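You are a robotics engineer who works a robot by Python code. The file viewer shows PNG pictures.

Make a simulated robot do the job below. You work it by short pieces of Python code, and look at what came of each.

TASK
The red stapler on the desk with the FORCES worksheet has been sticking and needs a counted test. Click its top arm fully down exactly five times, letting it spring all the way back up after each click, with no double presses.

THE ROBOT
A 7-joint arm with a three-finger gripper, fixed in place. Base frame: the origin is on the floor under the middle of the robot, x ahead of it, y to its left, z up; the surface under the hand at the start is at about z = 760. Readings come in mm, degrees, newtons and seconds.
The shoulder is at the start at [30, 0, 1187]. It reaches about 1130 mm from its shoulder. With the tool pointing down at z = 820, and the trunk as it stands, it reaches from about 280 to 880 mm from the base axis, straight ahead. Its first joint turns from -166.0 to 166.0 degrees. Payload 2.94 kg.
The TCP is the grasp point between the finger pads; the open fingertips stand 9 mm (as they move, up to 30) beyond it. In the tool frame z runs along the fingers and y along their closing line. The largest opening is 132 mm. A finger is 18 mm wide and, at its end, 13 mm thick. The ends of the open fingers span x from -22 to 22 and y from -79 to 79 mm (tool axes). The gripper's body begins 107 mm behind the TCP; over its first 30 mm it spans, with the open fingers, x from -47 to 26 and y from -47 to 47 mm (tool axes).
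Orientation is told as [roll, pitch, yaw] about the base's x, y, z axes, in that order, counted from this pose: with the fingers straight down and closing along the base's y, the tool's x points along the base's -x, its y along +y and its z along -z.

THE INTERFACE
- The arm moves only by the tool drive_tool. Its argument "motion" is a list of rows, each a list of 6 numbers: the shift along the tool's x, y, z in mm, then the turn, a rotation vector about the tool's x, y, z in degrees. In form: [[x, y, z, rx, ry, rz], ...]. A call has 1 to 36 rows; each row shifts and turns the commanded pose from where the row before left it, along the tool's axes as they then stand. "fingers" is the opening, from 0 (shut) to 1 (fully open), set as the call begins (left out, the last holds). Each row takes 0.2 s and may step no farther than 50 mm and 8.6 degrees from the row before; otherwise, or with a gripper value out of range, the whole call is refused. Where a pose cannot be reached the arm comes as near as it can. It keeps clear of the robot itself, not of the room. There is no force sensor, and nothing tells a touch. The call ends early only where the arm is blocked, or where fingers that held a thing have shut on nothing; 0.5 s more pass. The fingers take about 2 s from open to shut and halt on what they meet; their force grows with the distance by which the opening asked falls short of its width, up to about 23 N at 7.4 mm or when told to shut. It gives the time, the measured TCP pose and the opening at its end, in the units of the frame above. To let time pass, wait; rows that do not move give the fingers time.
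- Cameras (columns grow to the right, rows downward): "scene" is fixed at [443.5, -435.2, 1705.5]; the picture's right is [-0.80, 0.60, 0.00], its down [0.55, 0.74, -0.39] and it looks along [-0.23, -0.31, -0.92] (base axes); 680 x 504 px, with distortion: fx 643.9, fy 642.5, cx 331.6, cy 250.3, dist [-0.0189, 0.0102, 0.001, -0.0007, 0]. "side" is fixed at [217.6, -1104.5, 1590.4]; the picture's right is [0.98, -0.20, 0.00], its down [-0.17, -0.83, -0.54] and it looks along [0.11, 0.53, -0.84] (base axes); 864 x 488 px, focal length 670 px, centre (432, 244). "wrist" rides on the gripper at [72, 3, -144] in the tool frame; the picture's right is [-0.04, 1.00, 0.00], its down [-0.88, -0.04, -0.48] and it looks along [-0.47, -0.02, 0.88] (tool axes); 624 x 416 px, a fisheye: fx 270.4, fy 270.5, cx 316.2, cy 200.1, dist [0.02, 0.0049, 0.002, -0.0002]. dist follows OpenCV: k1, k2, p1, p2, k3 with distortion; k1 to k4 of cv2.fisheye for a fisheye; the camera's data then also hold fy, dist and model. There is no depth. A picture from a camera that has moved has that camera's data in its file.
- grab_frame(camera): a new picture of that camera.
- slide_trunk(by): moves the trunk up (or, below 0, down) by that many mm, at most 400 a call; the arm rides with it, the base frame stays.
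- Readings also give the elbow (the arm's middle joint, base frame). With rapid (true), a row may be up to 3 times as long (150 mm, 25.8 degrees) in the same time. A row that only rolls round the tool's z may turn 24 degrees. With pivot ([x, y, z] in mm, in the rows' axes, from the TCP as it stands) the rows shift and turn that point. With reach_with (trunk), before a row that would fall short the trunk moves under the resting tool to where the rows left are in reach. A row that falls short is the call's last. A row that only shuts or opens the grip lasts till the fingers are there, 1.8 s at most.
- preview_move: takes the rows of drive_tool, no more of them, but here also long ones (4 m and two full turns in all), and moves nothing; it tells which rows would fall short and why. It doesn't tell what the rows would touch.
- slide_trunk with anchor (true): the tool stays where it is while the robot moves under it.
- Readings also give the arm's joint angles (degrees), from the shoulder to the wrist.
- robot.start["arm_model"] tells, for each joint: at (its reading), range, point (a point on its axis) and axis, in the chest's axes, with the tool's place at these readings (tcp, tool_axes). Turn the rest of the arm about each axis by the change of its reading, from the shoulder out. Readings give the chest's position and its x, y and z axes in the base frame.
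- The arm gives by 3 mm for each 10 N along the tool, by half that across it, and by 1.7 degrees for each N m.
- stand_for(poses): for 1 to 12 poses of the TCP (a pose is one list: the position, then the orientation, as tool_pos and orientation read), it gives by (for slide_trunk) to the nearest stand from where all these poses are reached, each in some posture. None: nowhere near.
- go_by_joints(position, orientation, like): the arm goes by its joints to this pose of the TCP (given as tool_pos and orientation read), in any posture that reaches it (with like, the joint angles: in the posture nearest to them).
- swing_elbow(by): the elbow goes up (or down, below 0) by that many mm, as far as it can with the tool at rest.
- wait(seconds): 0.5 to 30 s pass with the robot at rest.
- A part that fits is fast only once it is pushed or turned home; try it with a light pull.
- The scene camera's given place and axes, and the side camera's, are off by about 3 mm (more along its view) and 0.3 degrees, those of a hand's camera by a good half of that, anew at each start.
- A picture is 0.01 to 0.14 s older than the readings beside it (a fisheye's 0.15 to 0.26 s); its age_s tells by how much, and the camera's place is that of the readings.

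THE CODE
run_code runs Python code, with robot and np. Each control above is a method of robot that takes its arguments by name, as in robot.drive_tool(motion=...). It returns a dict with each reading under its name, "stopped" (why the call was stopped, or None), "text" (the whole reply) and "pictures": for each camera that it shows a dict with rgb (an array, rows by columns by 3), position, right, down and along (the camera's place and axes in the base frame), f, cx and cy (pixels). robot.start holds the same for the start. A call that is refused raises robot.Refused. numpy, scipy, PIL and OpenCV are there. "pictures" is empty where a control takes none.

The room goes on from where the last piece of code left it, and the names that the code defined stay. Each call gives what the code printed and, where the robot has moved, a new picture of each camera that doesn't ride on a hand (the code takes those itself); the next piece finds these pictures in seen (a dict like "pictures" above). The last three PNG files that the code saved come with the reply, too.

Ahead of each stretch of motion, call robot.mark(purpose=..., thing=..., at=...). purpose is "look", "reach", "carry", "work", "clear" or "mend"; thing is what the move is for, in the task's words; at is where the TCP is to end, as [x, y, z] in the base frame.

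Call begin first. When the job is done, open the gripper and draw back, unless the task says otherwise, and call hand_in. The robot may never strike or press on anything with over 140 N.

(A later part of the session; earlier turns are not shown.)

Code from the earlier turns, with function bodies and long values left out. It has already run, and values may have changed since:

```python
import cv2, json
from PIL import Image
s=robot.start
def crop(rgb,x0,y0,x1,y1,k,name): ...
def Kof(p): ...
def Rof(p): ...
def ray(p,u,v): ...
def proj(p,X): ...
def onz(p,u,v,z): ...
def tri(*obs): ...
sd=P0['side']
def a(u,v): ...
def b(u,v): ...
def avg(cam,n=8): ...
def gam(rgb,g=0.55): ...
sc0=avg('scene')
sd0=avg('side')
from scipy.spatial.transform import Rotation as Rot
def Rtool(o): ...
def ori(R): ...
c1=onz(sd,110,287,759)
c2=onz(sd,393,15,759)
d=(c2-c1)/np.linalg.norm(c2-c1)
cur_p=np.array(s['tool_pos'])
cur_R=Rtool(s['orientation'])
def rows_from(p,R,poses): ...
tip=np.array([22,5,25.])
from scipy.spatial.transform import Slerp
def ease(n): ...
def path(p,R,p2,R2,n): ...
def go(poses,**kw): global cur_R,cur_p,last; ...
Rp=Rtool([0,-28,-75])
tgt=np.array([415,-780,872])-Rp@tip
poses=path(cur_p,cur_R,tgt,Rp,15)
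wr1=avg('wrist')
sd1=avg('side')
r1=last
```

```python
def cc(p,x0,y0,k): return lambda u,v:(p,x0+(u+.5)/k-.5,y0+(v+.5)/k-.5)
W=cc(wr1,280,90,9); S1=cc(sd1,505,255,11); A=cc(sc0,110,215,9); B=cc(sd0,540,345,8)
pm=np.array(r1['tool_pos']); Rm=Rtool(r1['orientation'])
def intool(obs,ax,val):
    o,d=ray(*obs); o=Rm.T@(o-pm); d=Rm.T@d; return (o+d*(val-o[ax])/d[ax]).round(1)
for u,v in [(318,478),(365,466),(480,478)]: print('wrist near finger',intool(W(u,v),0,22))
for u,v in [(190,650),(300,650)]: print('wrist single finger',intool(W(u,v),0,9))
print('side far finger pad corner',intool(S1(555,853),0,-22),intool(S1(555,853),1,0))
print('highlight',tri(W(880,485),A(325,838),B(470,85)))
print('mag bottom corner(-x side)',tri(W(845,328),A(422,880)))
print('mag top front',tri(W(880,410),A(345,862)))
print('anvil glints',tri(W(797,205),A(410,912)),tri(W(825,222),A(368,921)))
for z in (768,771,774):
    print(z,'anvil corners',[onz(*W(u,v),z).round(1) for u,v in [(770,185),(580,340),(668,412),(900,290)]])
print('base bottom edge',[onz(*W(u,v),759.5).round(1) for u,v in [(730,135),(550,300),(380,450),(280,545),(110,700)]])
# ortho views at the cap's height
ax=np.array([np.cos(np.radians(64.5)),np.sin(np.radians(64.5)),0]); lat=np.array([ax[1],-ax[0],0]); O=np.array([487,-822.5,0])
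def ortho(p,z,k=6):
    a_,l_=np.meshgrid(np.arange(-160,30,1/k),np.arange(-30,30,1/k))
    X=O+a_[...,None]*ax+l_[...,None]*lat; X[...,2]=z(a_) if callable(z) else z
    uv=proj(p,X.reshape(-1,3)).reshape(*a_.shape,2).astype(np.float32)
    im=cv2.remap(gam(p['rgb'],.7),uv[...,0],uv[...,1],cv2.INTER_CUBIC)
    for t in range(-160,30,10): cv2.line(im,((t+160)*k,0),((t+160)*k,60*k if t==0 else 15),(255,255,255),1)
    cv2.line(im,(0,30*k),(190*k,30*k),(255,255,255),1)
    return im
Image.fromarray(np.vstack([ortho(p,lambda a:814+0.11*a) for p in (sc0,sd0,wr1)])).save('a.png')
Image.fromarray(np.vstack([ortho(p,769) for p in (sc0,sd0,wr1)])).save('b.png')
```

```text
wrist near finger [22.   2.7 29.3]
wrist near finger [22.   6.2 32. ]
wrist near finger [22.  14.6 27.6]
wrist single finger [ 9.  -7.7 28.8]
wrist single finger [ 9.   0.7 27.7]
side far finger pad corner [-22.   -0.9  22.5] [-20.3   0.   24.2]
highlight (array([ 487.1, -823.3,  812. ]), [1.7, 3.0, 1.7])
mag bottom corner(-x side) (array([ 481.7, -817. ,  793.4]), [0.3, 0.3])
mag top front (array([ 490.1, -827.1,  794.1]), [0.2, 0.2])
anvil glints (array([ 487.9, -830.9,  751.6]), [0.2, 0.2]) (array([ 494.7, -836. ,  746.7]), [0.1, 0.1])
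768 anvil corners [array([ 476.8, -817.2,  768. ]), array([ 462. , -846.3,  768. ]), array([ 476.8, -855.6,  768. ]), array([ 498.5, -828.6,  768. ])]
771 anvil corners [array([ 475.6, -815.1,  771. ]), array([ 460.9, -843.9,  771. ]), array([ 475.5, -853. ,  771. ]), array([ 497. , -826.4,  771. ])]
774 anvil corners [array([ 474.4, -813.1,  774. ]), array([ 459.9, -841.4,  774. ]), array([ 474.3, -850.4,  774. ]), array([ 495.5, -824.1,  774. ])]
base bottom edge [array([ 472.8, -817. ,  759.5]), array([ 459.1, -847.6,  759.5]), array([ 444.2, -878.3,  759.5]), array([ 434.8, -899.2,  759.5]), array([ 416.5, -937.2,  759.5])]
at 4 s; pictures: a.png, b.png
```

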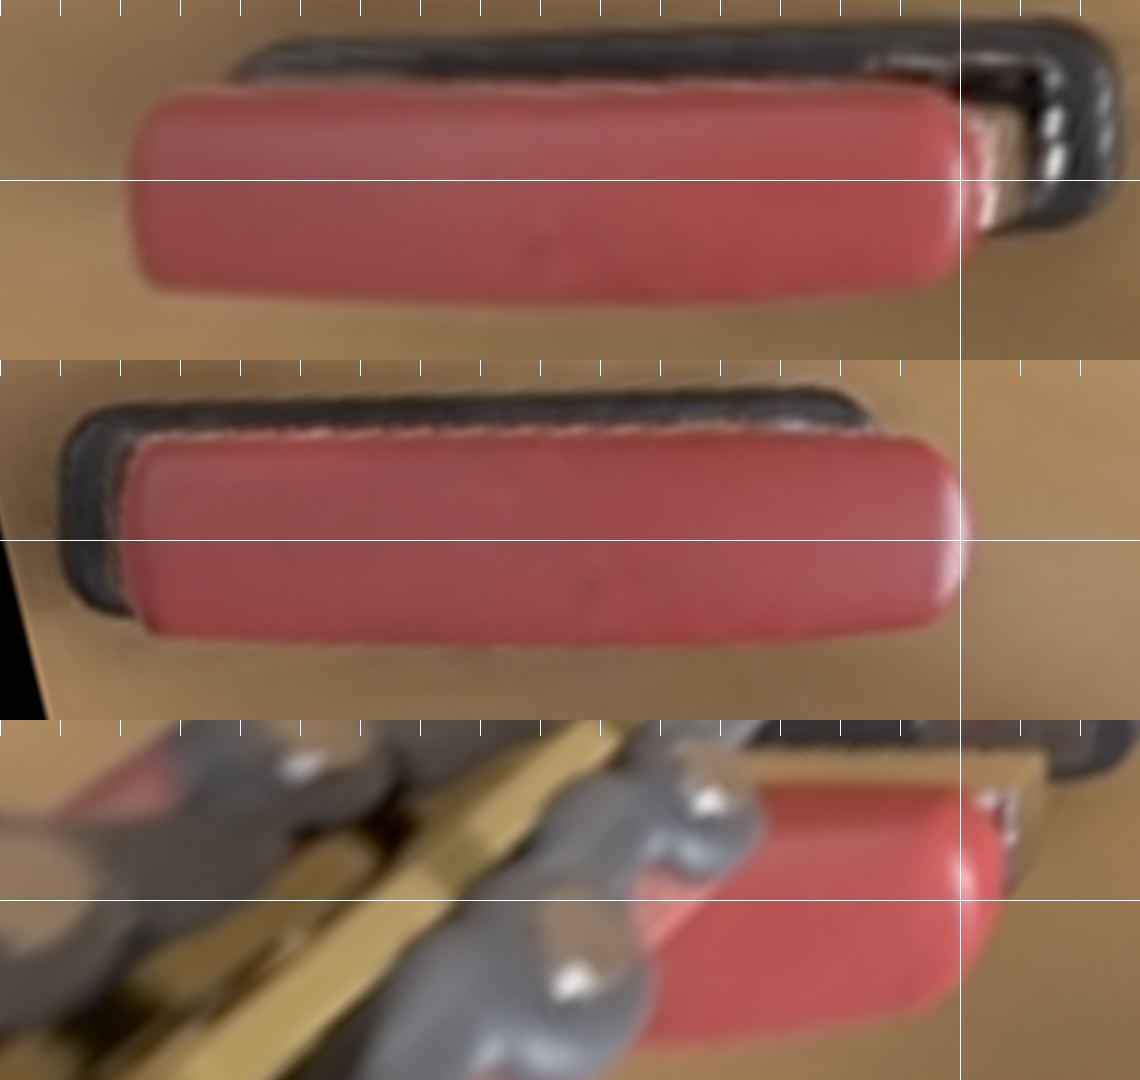

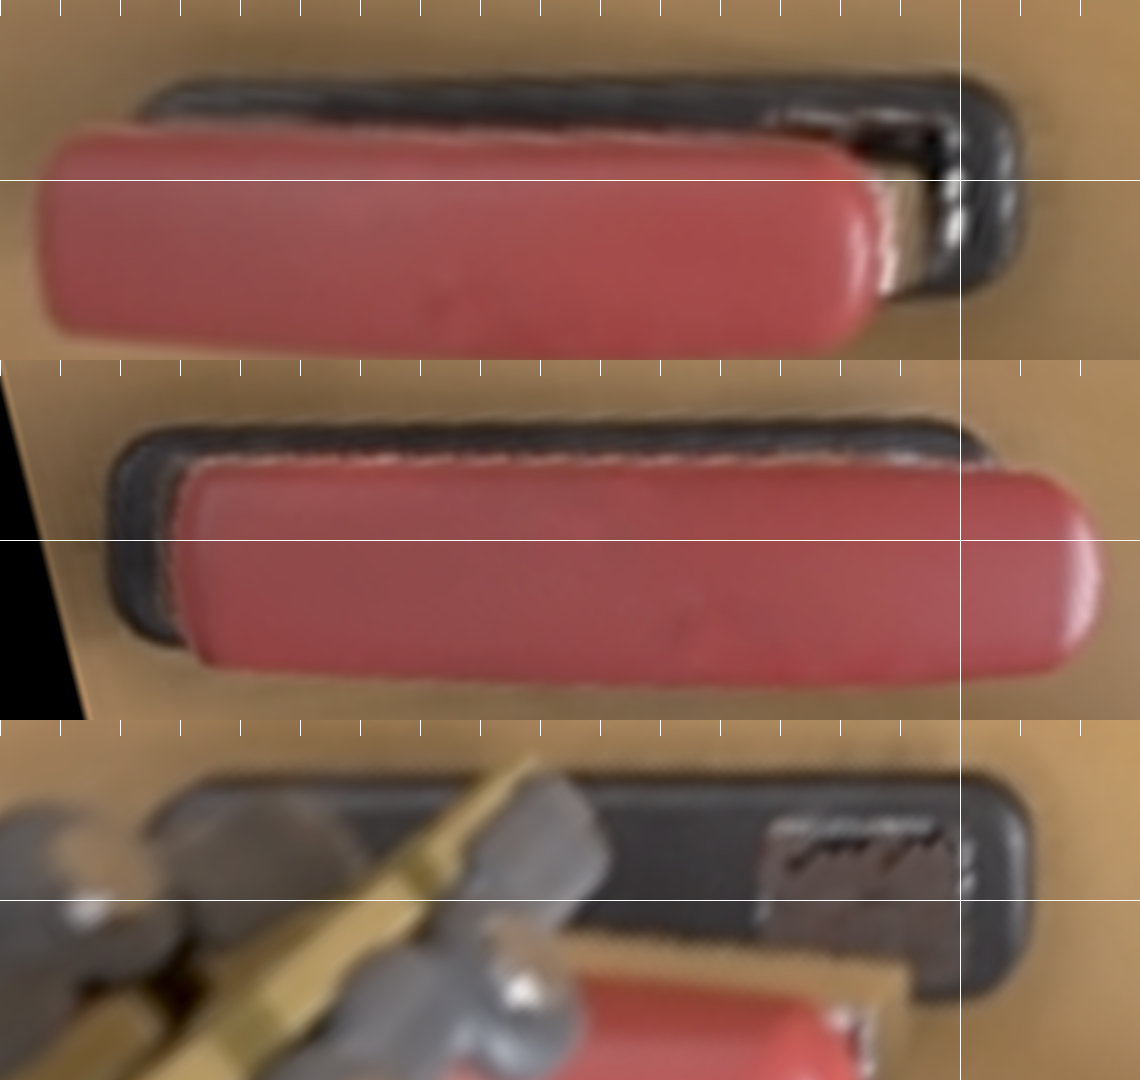

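```python
tip=np.array([22,7.5,26.])
def st(al,la,z): X=O+al*ax+la*lat; X[2]=z; return X
def tost(X): X=np.array(X); return np.array([(X-O)@ax,(X-O)@lat,X[2]]).round(1)
def onlat(obs,la):
    o,d=ray(*obs); return tost(o+d*(la-(o-O)@lat)/(d@lat))
print('mag corner',onlat(W(845,328),-11),'mag edge',onlat(W(510,545),-11))
off=np.array(last['tool_pos'])-cur_p
hover=st(-20,-1,826)-Rp@tip-off
p0=cur_p.copy(); pc=hover+np.array([-8,7,32.])
poses=[((1-t)**2*p0+2*t*(1-t)*pc+t*t*hover,Rp) for t in ease(6)]
print(robot.preview_move(motion=rows_from(cur_p,cur_R,poses+[(hover+[3,0,-50],Rp)]))['text'])
robot.mark(purpose='reach',thing='red stapler top arm',at=[float(x) for x in hover+off])
go(poses)
def tipnow(r): return tost(np.array(r['tool_pos'])+Rtool(r['orientation'])@tip)
print('tip',tipnow(last))
wr2=avg('wrist'); sd2=avg('side'); r2=last
crop(gam(wr2['rgb'],.7),230,60,400,230,6,'w.png')
crop(gam(sd2['rgb'],.7),540,310,660,488,6,'b.png')
```

```text
mag corner [  5.5 -11.  798.3] mag edge [-49.3 -11.  790.2]
every row is in reach
clock: 6.6
tool_pos: [473.0, -850.1, 859.3]
orientation: [0.0, -28.0, -74.9]
gripper_width: 0.2
joint angles: [60.6, 72.9, 6.9, 37.0, -11.4, 36.2, 22.1]
elbow: [244.9, -387.5, 1250.9]
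joints allow a turn about the tool's z of: [150.0, -190.0]
trunk travel left (down, up): [-250.0, 290.0]
chest position: [4.8, -6.8, 1186.3]
chest axes: [[1.0, 0.0, -0.0039], [0.0, 1.0, 0.0054], [0.0039, -0.0054, 1.0]]
stopped None cmd [ 473.  -851.   858.1] [  0. -28. -75.] err [0.  0.9 1.2]
tip [-2.06e+01  2.00e-01  8.26e+02]
at 7 s; pictures: scene, side, w.png, b.png
```

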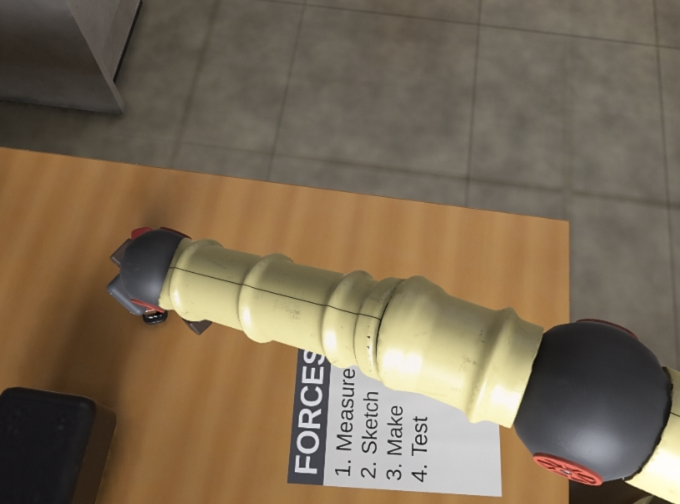

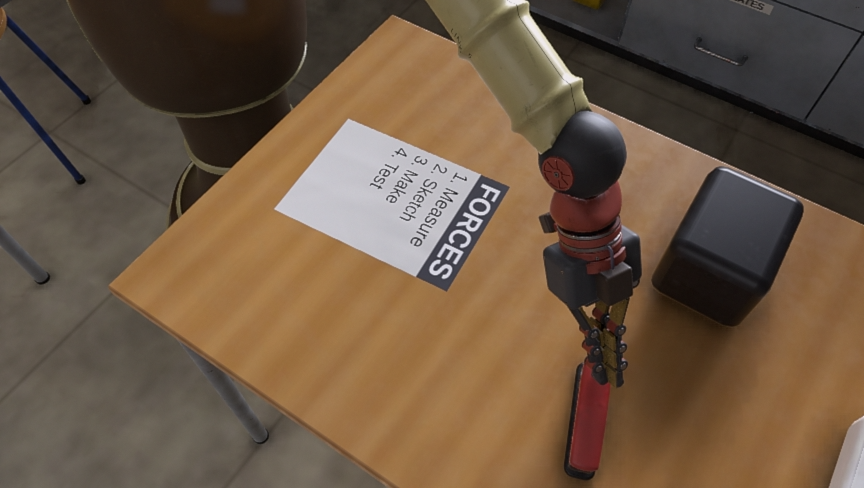

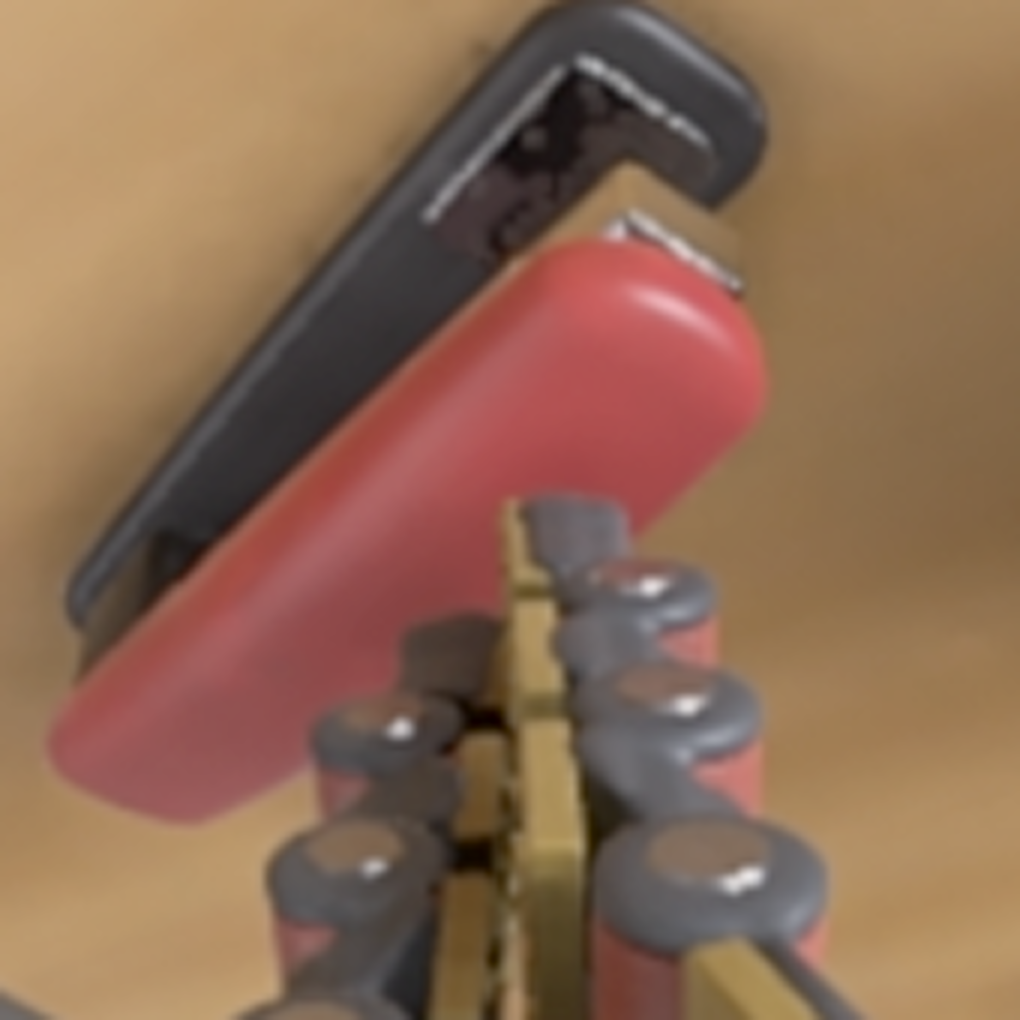

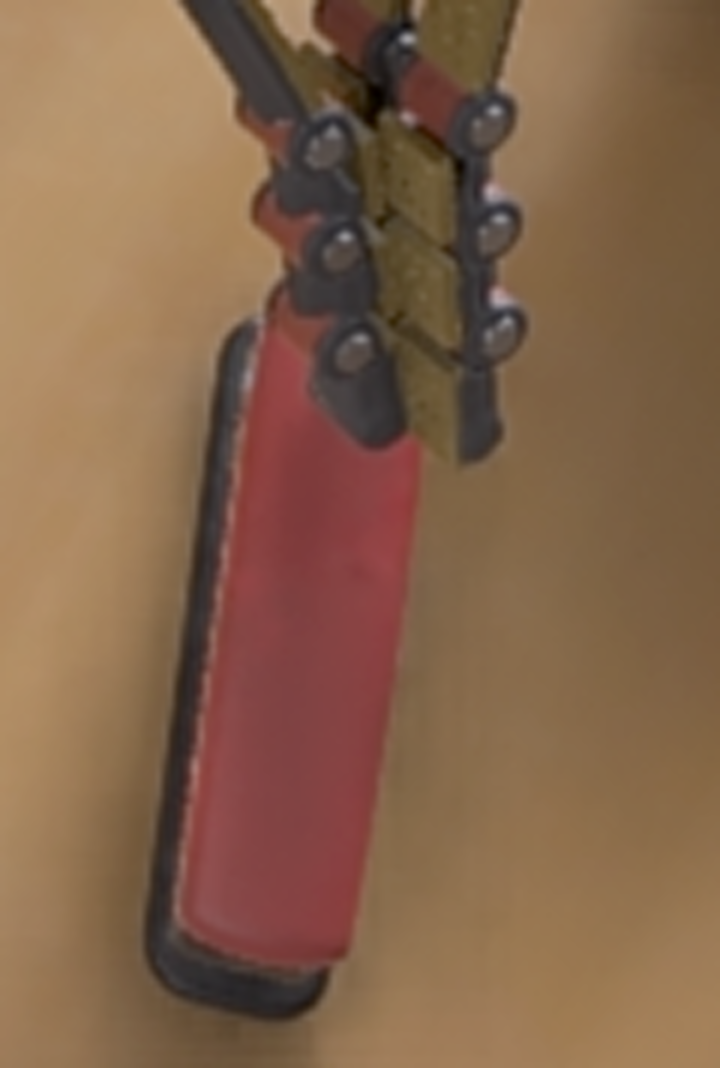

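```python
np.set_printoptions(suppress=True)
W2=cc(wr2,230,60,6)
for n,o1,o2 in [('mag corner',W(845,328),W2(628,160)),('anvil fl',W(770,188),W2(575,57)),('anvil rl',W(583,340),W2(424,218)),('highlight',W(880,485),W2(678,312)),('mag top l',W(850,388),W2(630,212)),('anvil fr',W(900,288),W2(720,152))]:
    X,e=tri(o1,o2); print(n,tost(X),e)
X,e=tri(W(845,328),W2(628,160),A(422,880)); print(tost(X),e)
Image.fromarray(np.vstack([ortho(p,lambda a:817+0.11*a) for p in (wr2,sd2,wr1)])).save('a.png')
Image.fromarray(np.vstack([ortho(p,770) for p in (wr2,sd2,wr1)])).save('b.png')
```

```text
mag corner [  5.   -9.9 796.9] [0.2, 0.2]
anvil fl [  1.  -12.5 770. ] [0.1, 0.1]
anvil rl [-32.1 -11.5 767.1] [0.4, 0.4]
highlight [ -3.6   3.8 805.6] [0.7, 0.7]
mag top l [  3.2  -8.8 804.5] [0.3, 0.3]
anvil fr [  1.5  10.7 770.7] [0.6, 0.6]
[  2.9  -7.4 793. ] [0.4, 0.8, 0.6]
at 7 s; pictures: a.png, b.png
```

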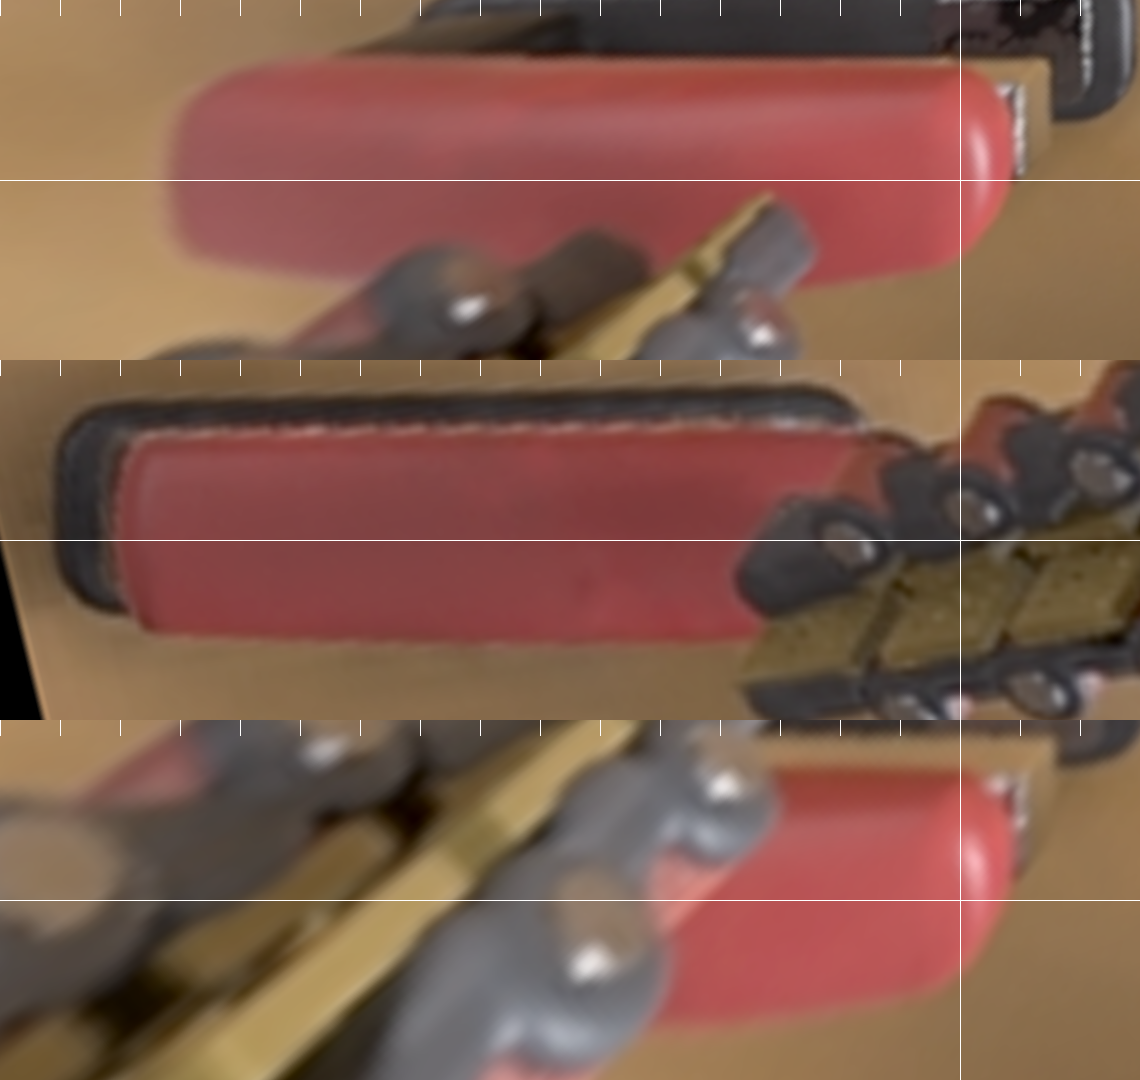

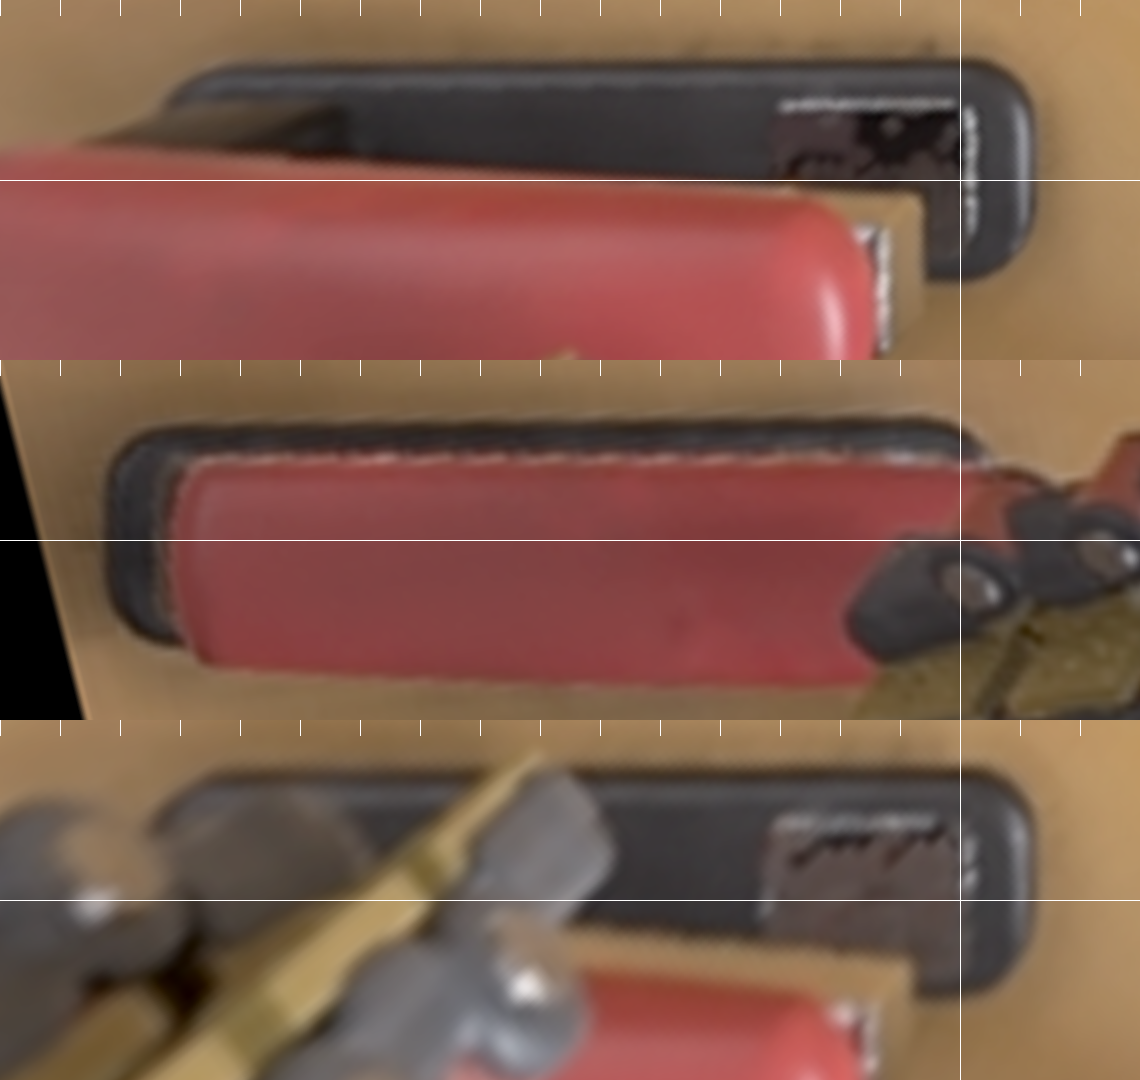

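```python
off=np.array(last['tool_pos'])-cur_p
def cmd(al,la,z): return st(al,la,z)-Rp@tip-off
robot.mark(purpose='work',thing='red stapler top arm, click 1',at=[float(x) for x in cmd(-17,-1,790)+off])
go([(cmd(*q),Rp) for q in [(-20.4,-.5,820),(-20,-1,813),(-18.8,-1,807),(-17.8,-1,801),(-17.2,-1,796)]])
print('tip',tipnow(last))
def snap(n=4):
    w=avg('wrist',n); d=avg('side',n)
    crop(gam(w['rgb'],.7),230,70,400,240,6,'w.png'); crop(gam(d['rgb'],.7),540,310,660,488,6,'b.png'); return w,d
wr3,sd3=snap(); r3=last
```

```text
clock: 7.8
tool_pos: [472.3, -846.2, 834.4]
orientation: [-0.1, -28.1, -75.0]
gripper_width: 0.2
joint angles: [60.5, 74.9, 7.2, 35.9, -11.9, 35.0, 22.7]
elbow: [245.8, -384.2, 1234.6]
joints allow a turn about the tool's z of: [150.0, -190.0]
trunk travel left (down, up): [-250.0, 290.0]
chest position: [3.1, -4.7, 1185.7]
chest axes: [[1.0, -0.0001, -0.0032], [0.0001, 1.0, 0.0042], [0.0032, -0.0042, 1.0]]
stopped None cmd [ 473.3 -847.4  828.1] [  0. -28. -75.] err [-1.   1.2  6.3]
tip [-17.4  -2.  801.1]
at 8 s; pictures: scene, side, w.png, b.png
```

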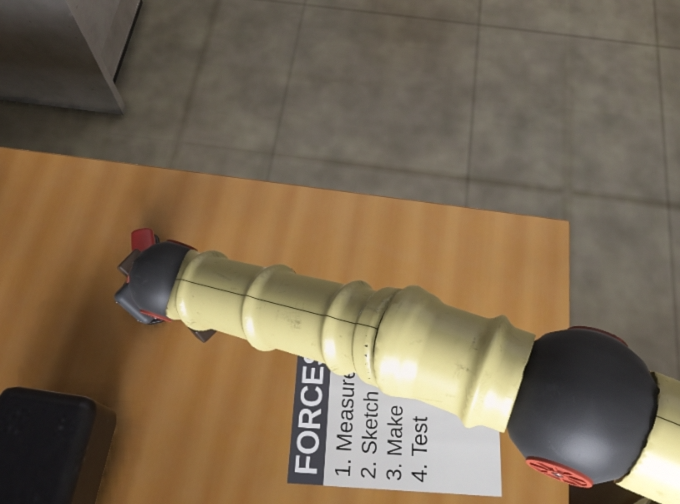

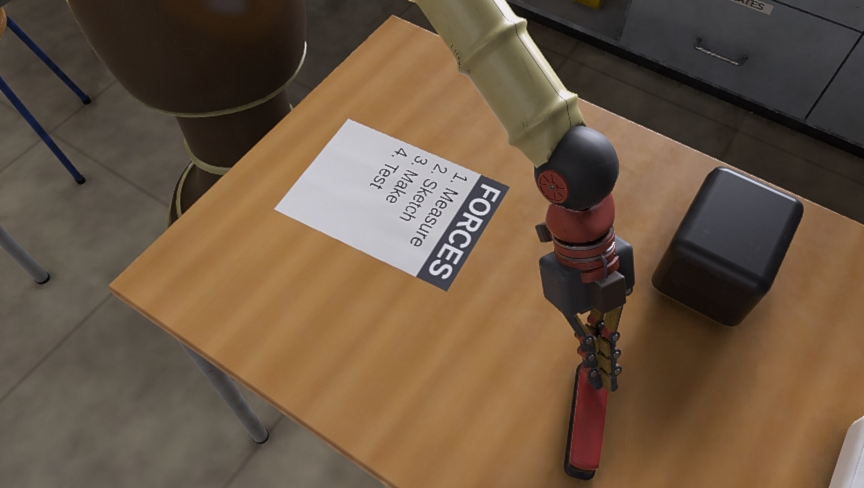

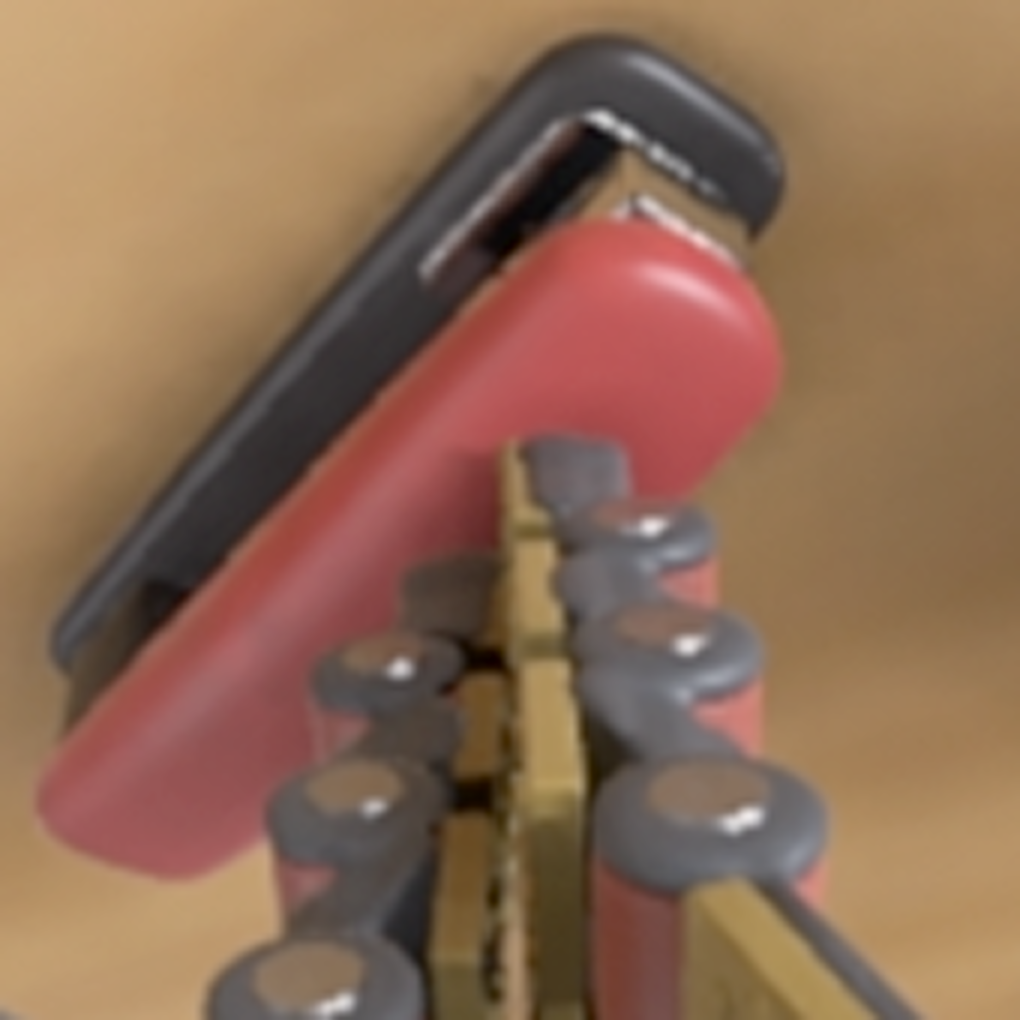

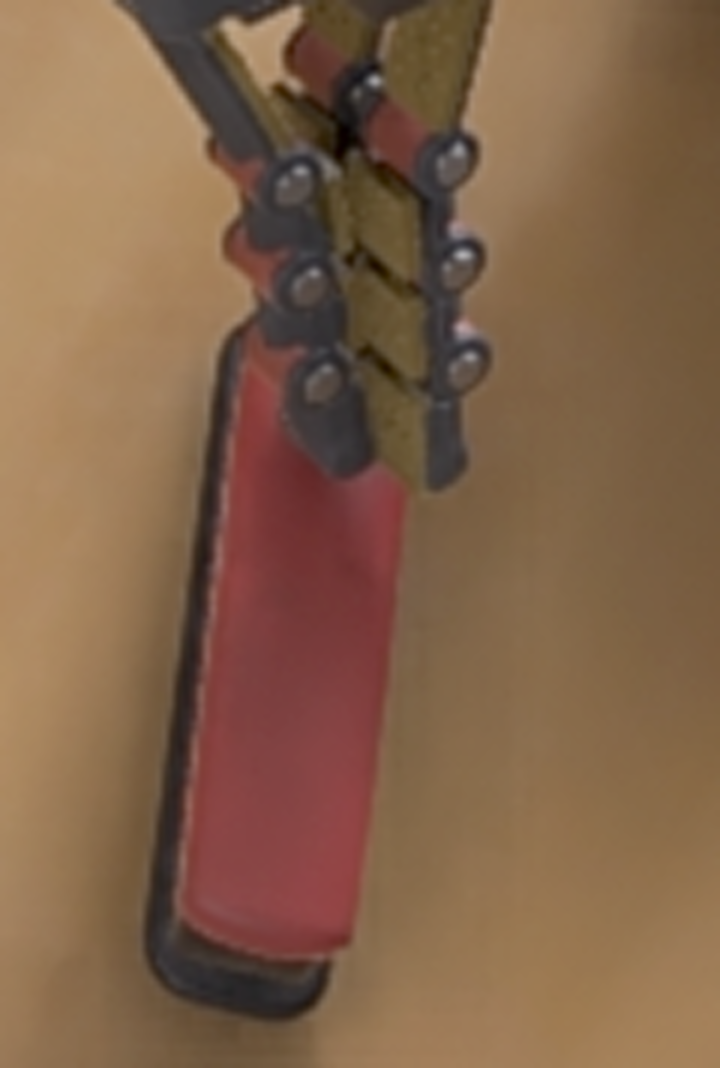

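```python
W3=cc(wr3,230,70,6)
print('rest mag corner',onlat(W2(628,160),-10),'now',onlat(W3(628,146),-10))
print('anvil fl',tost(onz(*W3(588,112),770)),'rest',tost(onz(*W2(575,57),770)))
print('anvil rl',tost(onz(*W3(419,272),770)),'rest',tost(onz(*W2(424,218),770)))
def sideview(p,la=-10,k=7):
    a_,z_=np.meshgrid(np.arange(-150,25,1/k),np.arange(820,755,-1/k))
    X=O+a_[...,None]*ax+la*lat; X[...,2]=z_
    uv=proj(p,X.reshape(-1,3)).reshape(*a_.shape,2).astype(np.float32)
    im=cv2.remap(gam(p['rgb'],.6),uv[...,0],uv[...,1],cv2.INTER_CUBIC)
    for z in range(760,820,10): cv2.line(im,(0,(820-z)*k),(175*k,(820-z)*k),(255,255,255) if z==770 else (150,150,255),1)
    return im
Image.fromarray(np.vstack([sideview(p) for p in (wr2,wr3)])).save('a.png')
```

```text
rest mag corner [  5.3 -10.  797.1] now [  4.5 -10.  777.8]
anvil fl [  1.5 -12.8 770. ] rest [  1.1 -12.5 770. ]
anvil rl [-29.1 -14.1 770. ] rest [-30.  -12.7 770. ]
at 8 s; pictures: a.png
```

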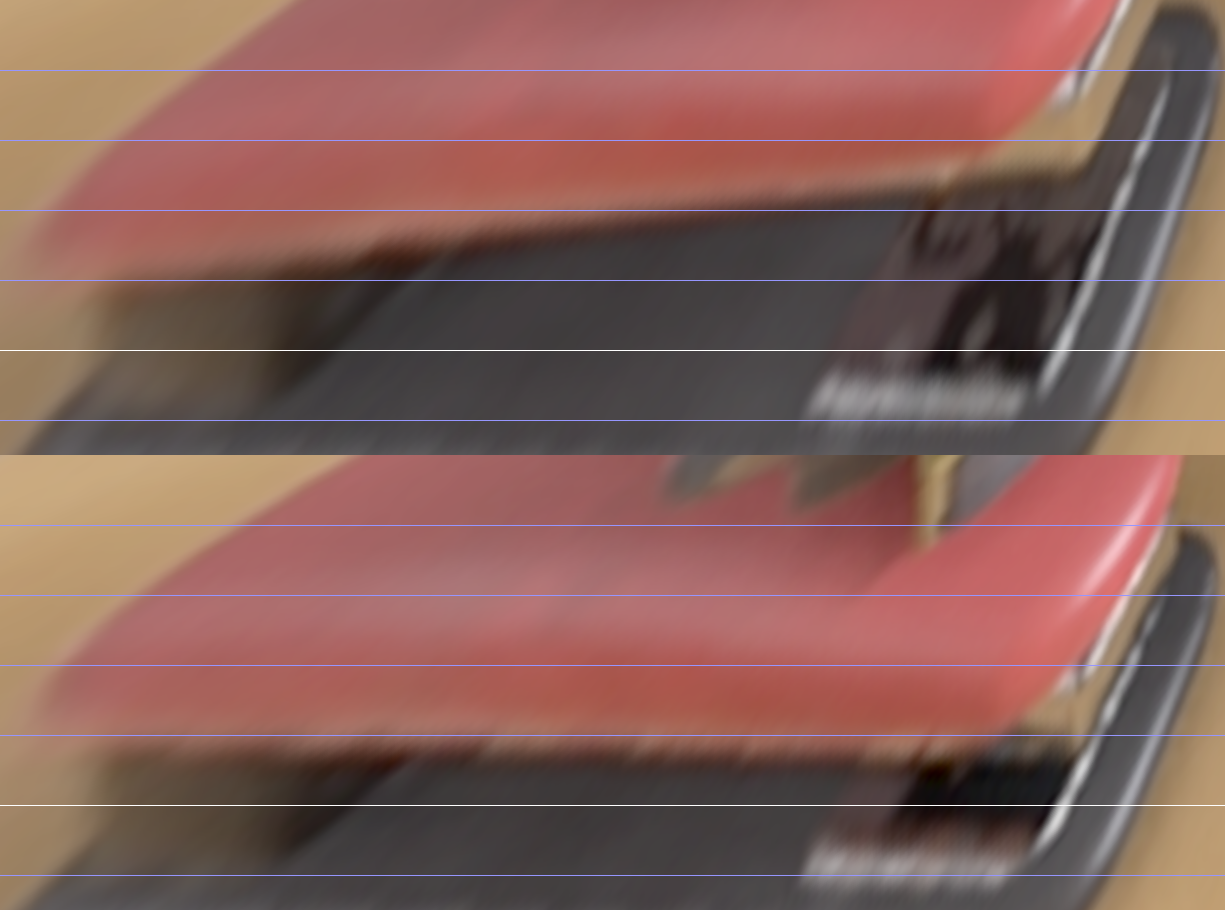

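```python
go([(cmd(*q),Rp) for q in [(-17.1,-.4,790),(-17.2,0.2,785)]])
print('tip',tipnow(last))
wr4,sd4=snap(); r4=last
Image.fromarray(np.vstack([sideview(p) for p in (wr3,wr4)])).save('a.png')
```

```text
clock: 8.4
tool_pos: [472.5, -846.3, 834.0]
orientation: [-0.1, -28.1, -75.0]
gripper_width: 0.2
joint angles: [60.5, 76.7, 6.2, 34.2, -11.6, 36.1, 22.3]
elbow: [246.1, -386.3, 1225.4]
joints allow a turn about the tool's z of: [150.0, -190.0]
trunk travel left (down, up): [-250.0, 290.0]
chest position: [1.8, -1.5, 1186.2]
chest axes: [[1.0, -0.0001, -0.0012], [0.0001, 1.0, 0.0011], [0.0012, -0.0011, 1.0]]
stopped None cmd [ 474.4 -847.9  817.1] [  0. -28. -75.] err [-1.9  1.6 16.9]
tip [-17.4  -1.8 800.7]
at 8 s; pictures: scene, side, w.png, b.png, a.png
```

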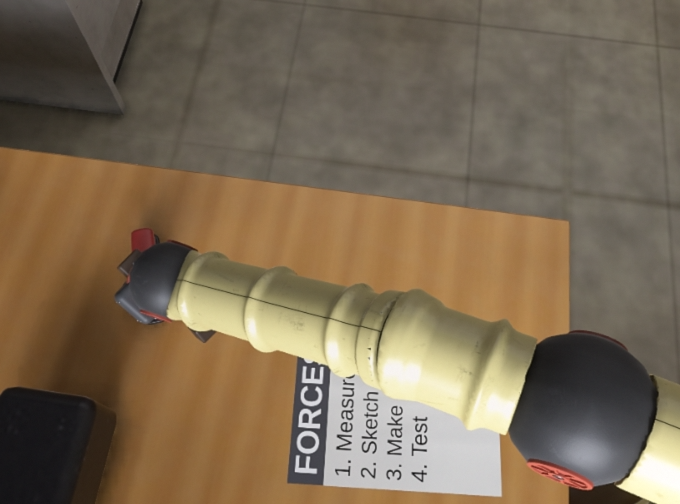

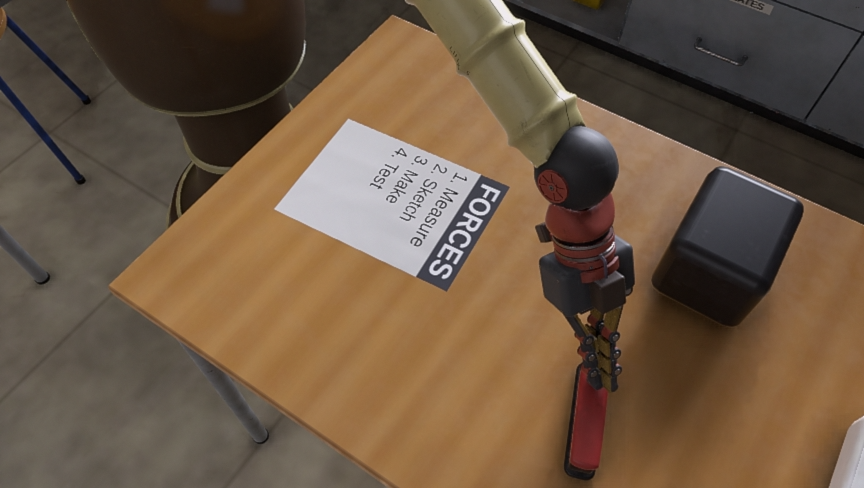

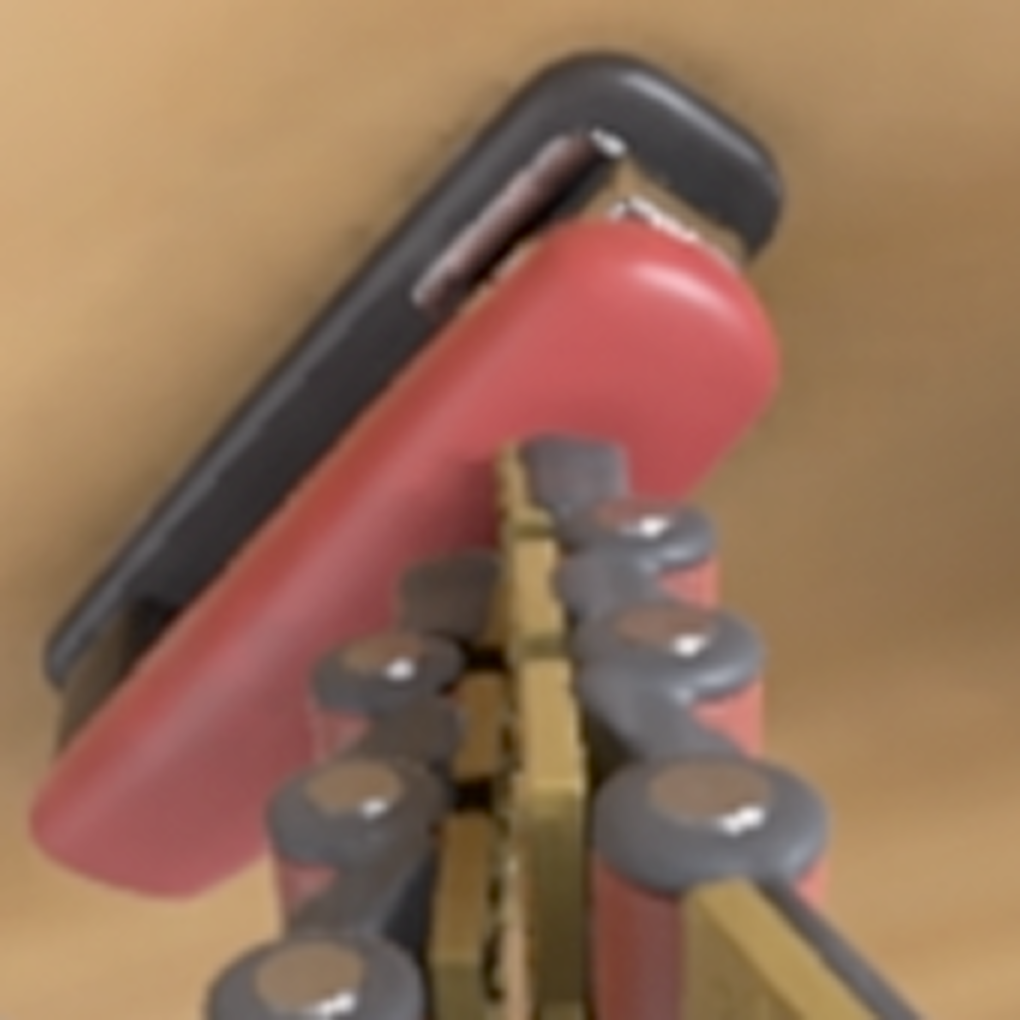

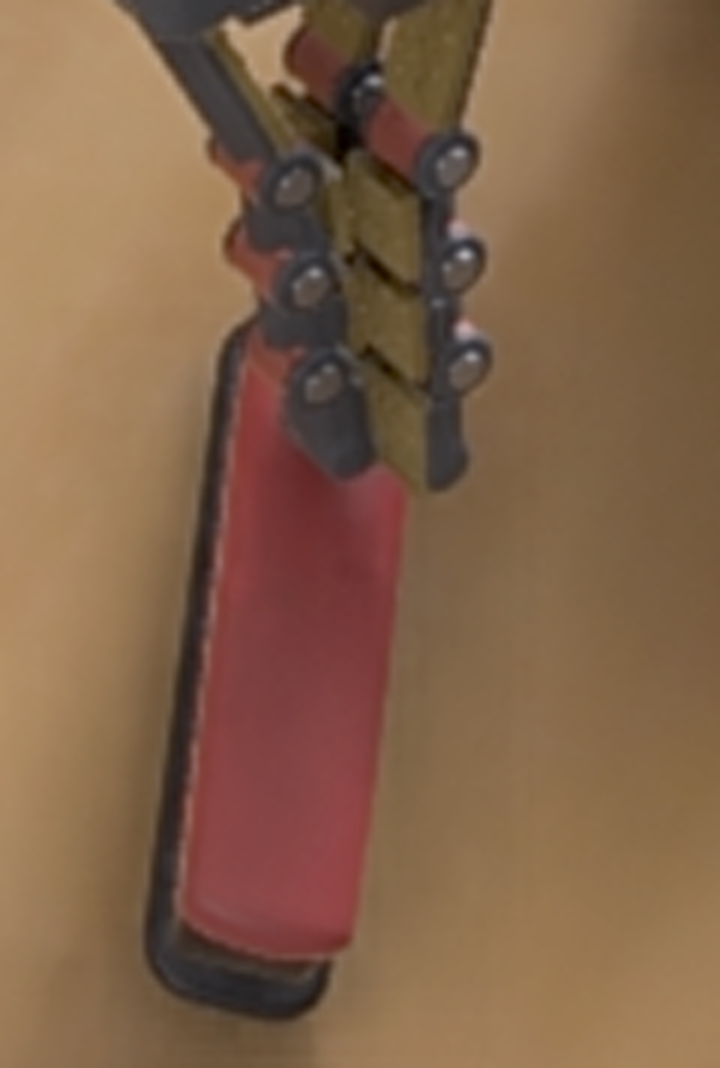

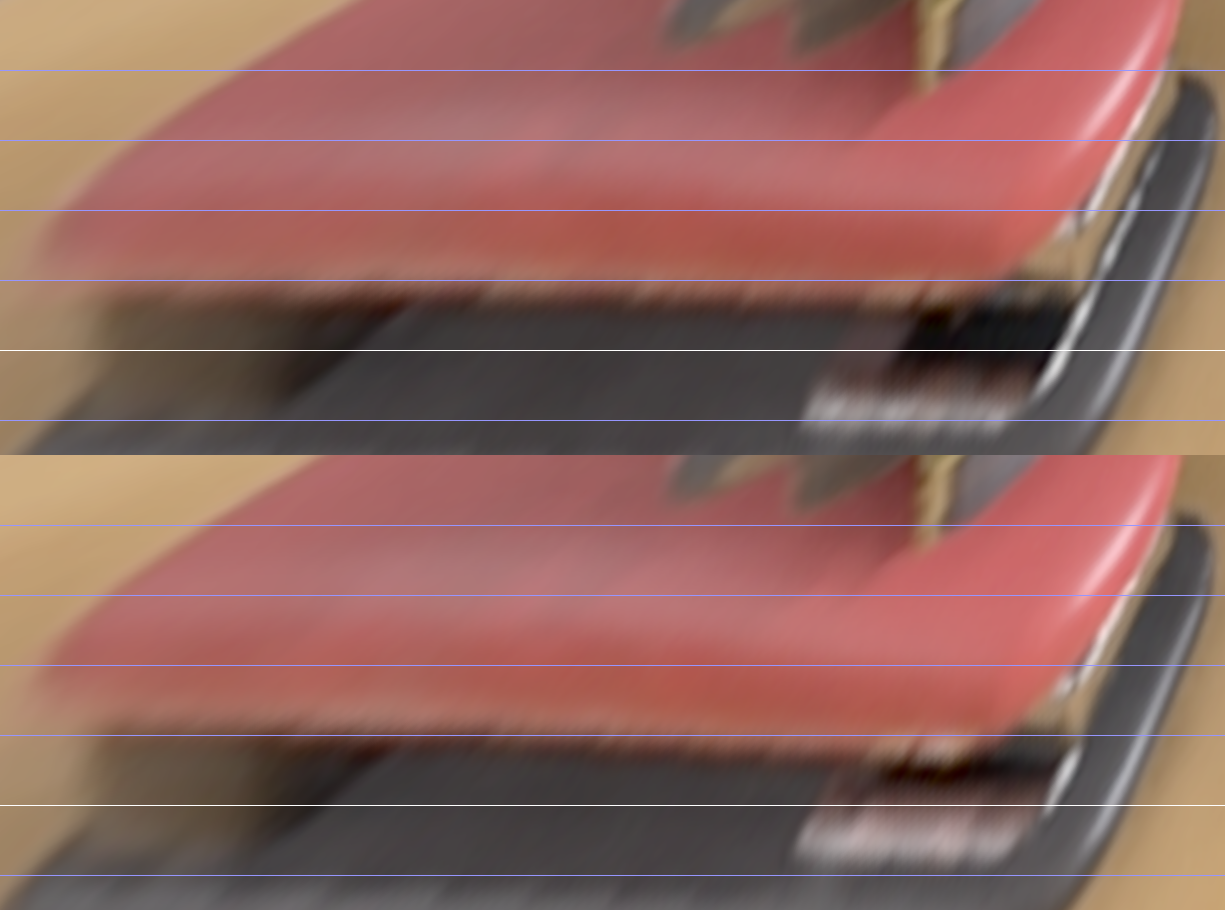

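```python
g=robot.grab_frame(camera='wrist'); print(g['text'][:200])
wr5=avg('wrist',16)
crop(gam(wr5['rgb'],.55),290,72,370,140,14,'w.png')
W5=cc(wr5,230,70,6)
for n,o1,o2 in [('anvil fl',W(770,188),W5(585,128)),('anvil rl',W(583,340),W5(411,294))]:
    X,e=tri(o1,o2); print(n,tost(X),e)
print('mag corner',[onlat(W5(620,160),l) for l in (-9,-10,-11,-12)])
Image.fromarray(np.vstack([ortho(p,772) for p in (wr5,sc0,wr1)])).save('b.png')
```

```text
taken
anvil fl [ -0.8 -10.5 767.4] [0.6, 0.6]
anvil rl [-31.1 -13.4 770.8] [0.6, 0.6]
mag corner [array([  2.3,  -9. , 777. ]), array([  3.3, -10. , 779. ]), array([  4.2, -11. , 781. ]), array([  5.2, -12. , 783. ])]
at 8 s; pictures: w.png, b.png
```

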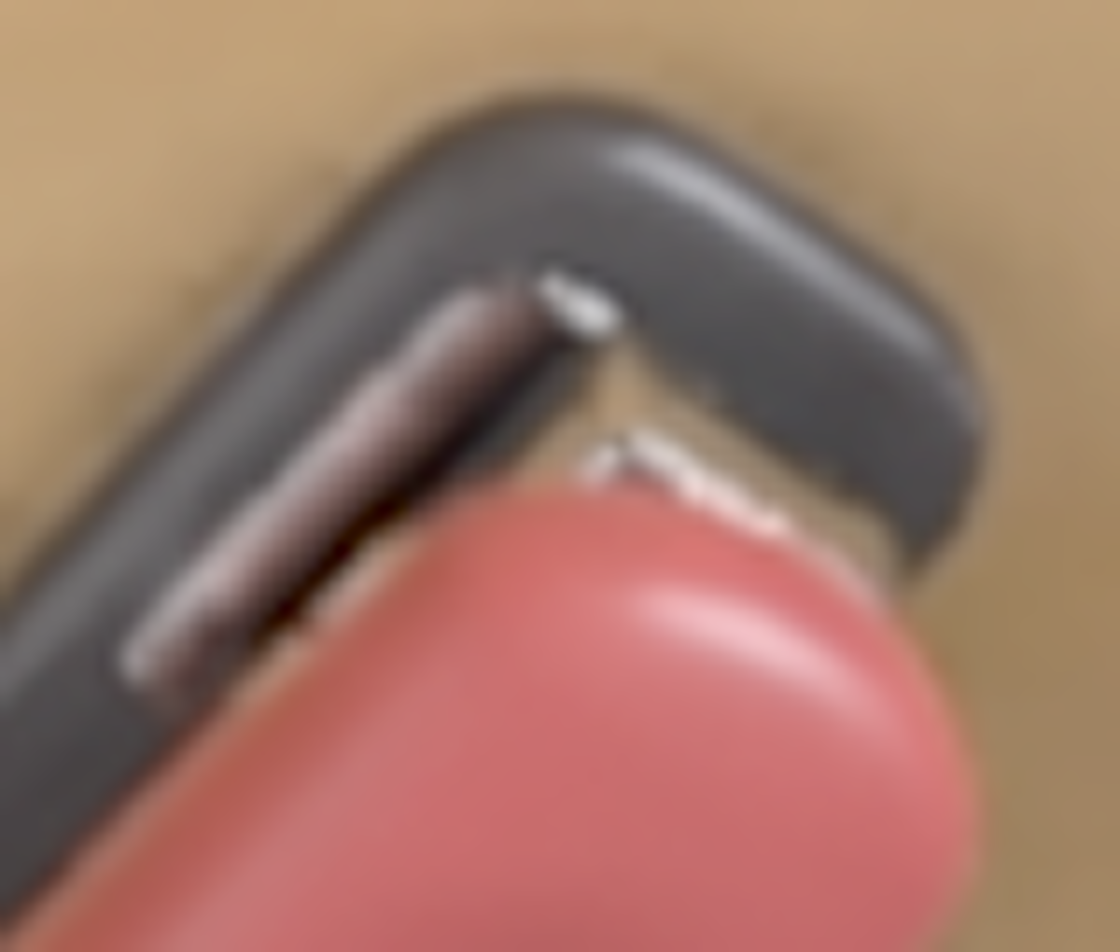

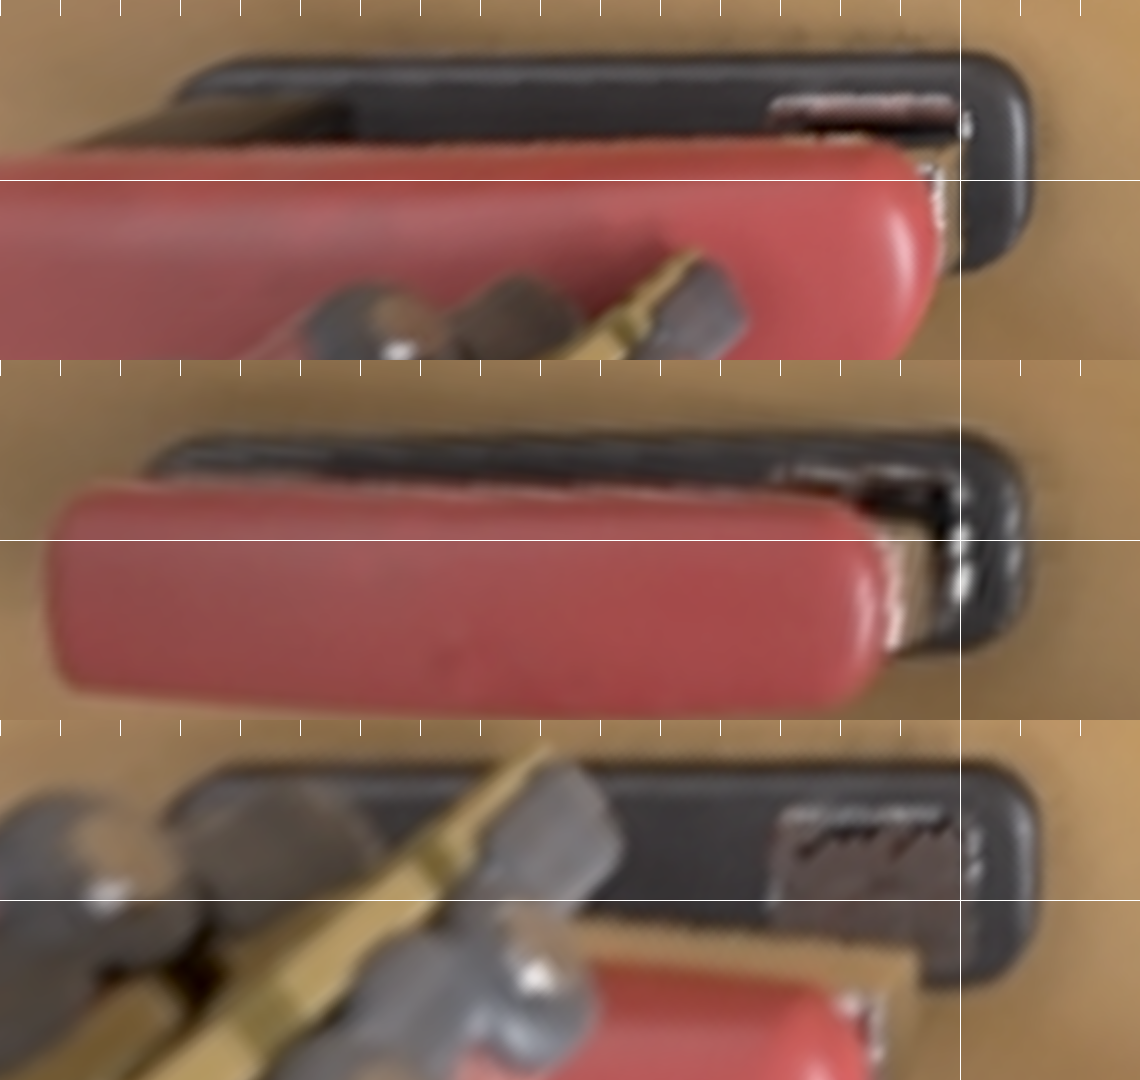

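```python
UP=[(-17.2,-.8,795),(-18.6,-1,808),(-20.2,-1,821),(-20.4,-1,828),(-20.4,-1,828),(-20.4,-1,828)]
robot.mark(purpose='work',thing='red stapler top arm, let it spring back after click 1',at=[float(x) for x in cmd(*UP[-1])+off])
go([(cmd(*q),Rp) for q in UP])
print('tip',tipnow(last))
wr6,sd6=snap()
Image.fromarray(np.vstack([sideview(p) for p in (wr2,wr6)])).save('a.png')
```

```text
clock: 9.7
tool_pos: [470.5, -848.7, 861.4]
orientation: [-0.2, -28.0, -75.0]
gripper_width: 0.2
joint angles: [60.7, 72.2, 7.3, 37.4, -11.4, 36.1, 22.0]
elbow: [244.4, -383.7, 1257.8]
joints allow a turn about the tool's z of: [150.0, -190.0]
trunk travel left (down, up): [-250.0, 290.0]
chest position: [4.5, -7.2, 1186.3]
chest axes: [[1.0, 0.0, -0.004], [0.0, 1.0, 0.0055], [0.004, -0.0055, 1.0]]
stopped None cmd [ 471.9 -850.3  860.1] [  0. -28. -75.] err [-1.4  1.6  1.3]
tip [-20.5  -2.7 828.1]
at 10 s; pictures: scene, side, w.png, b.png, a.png
```

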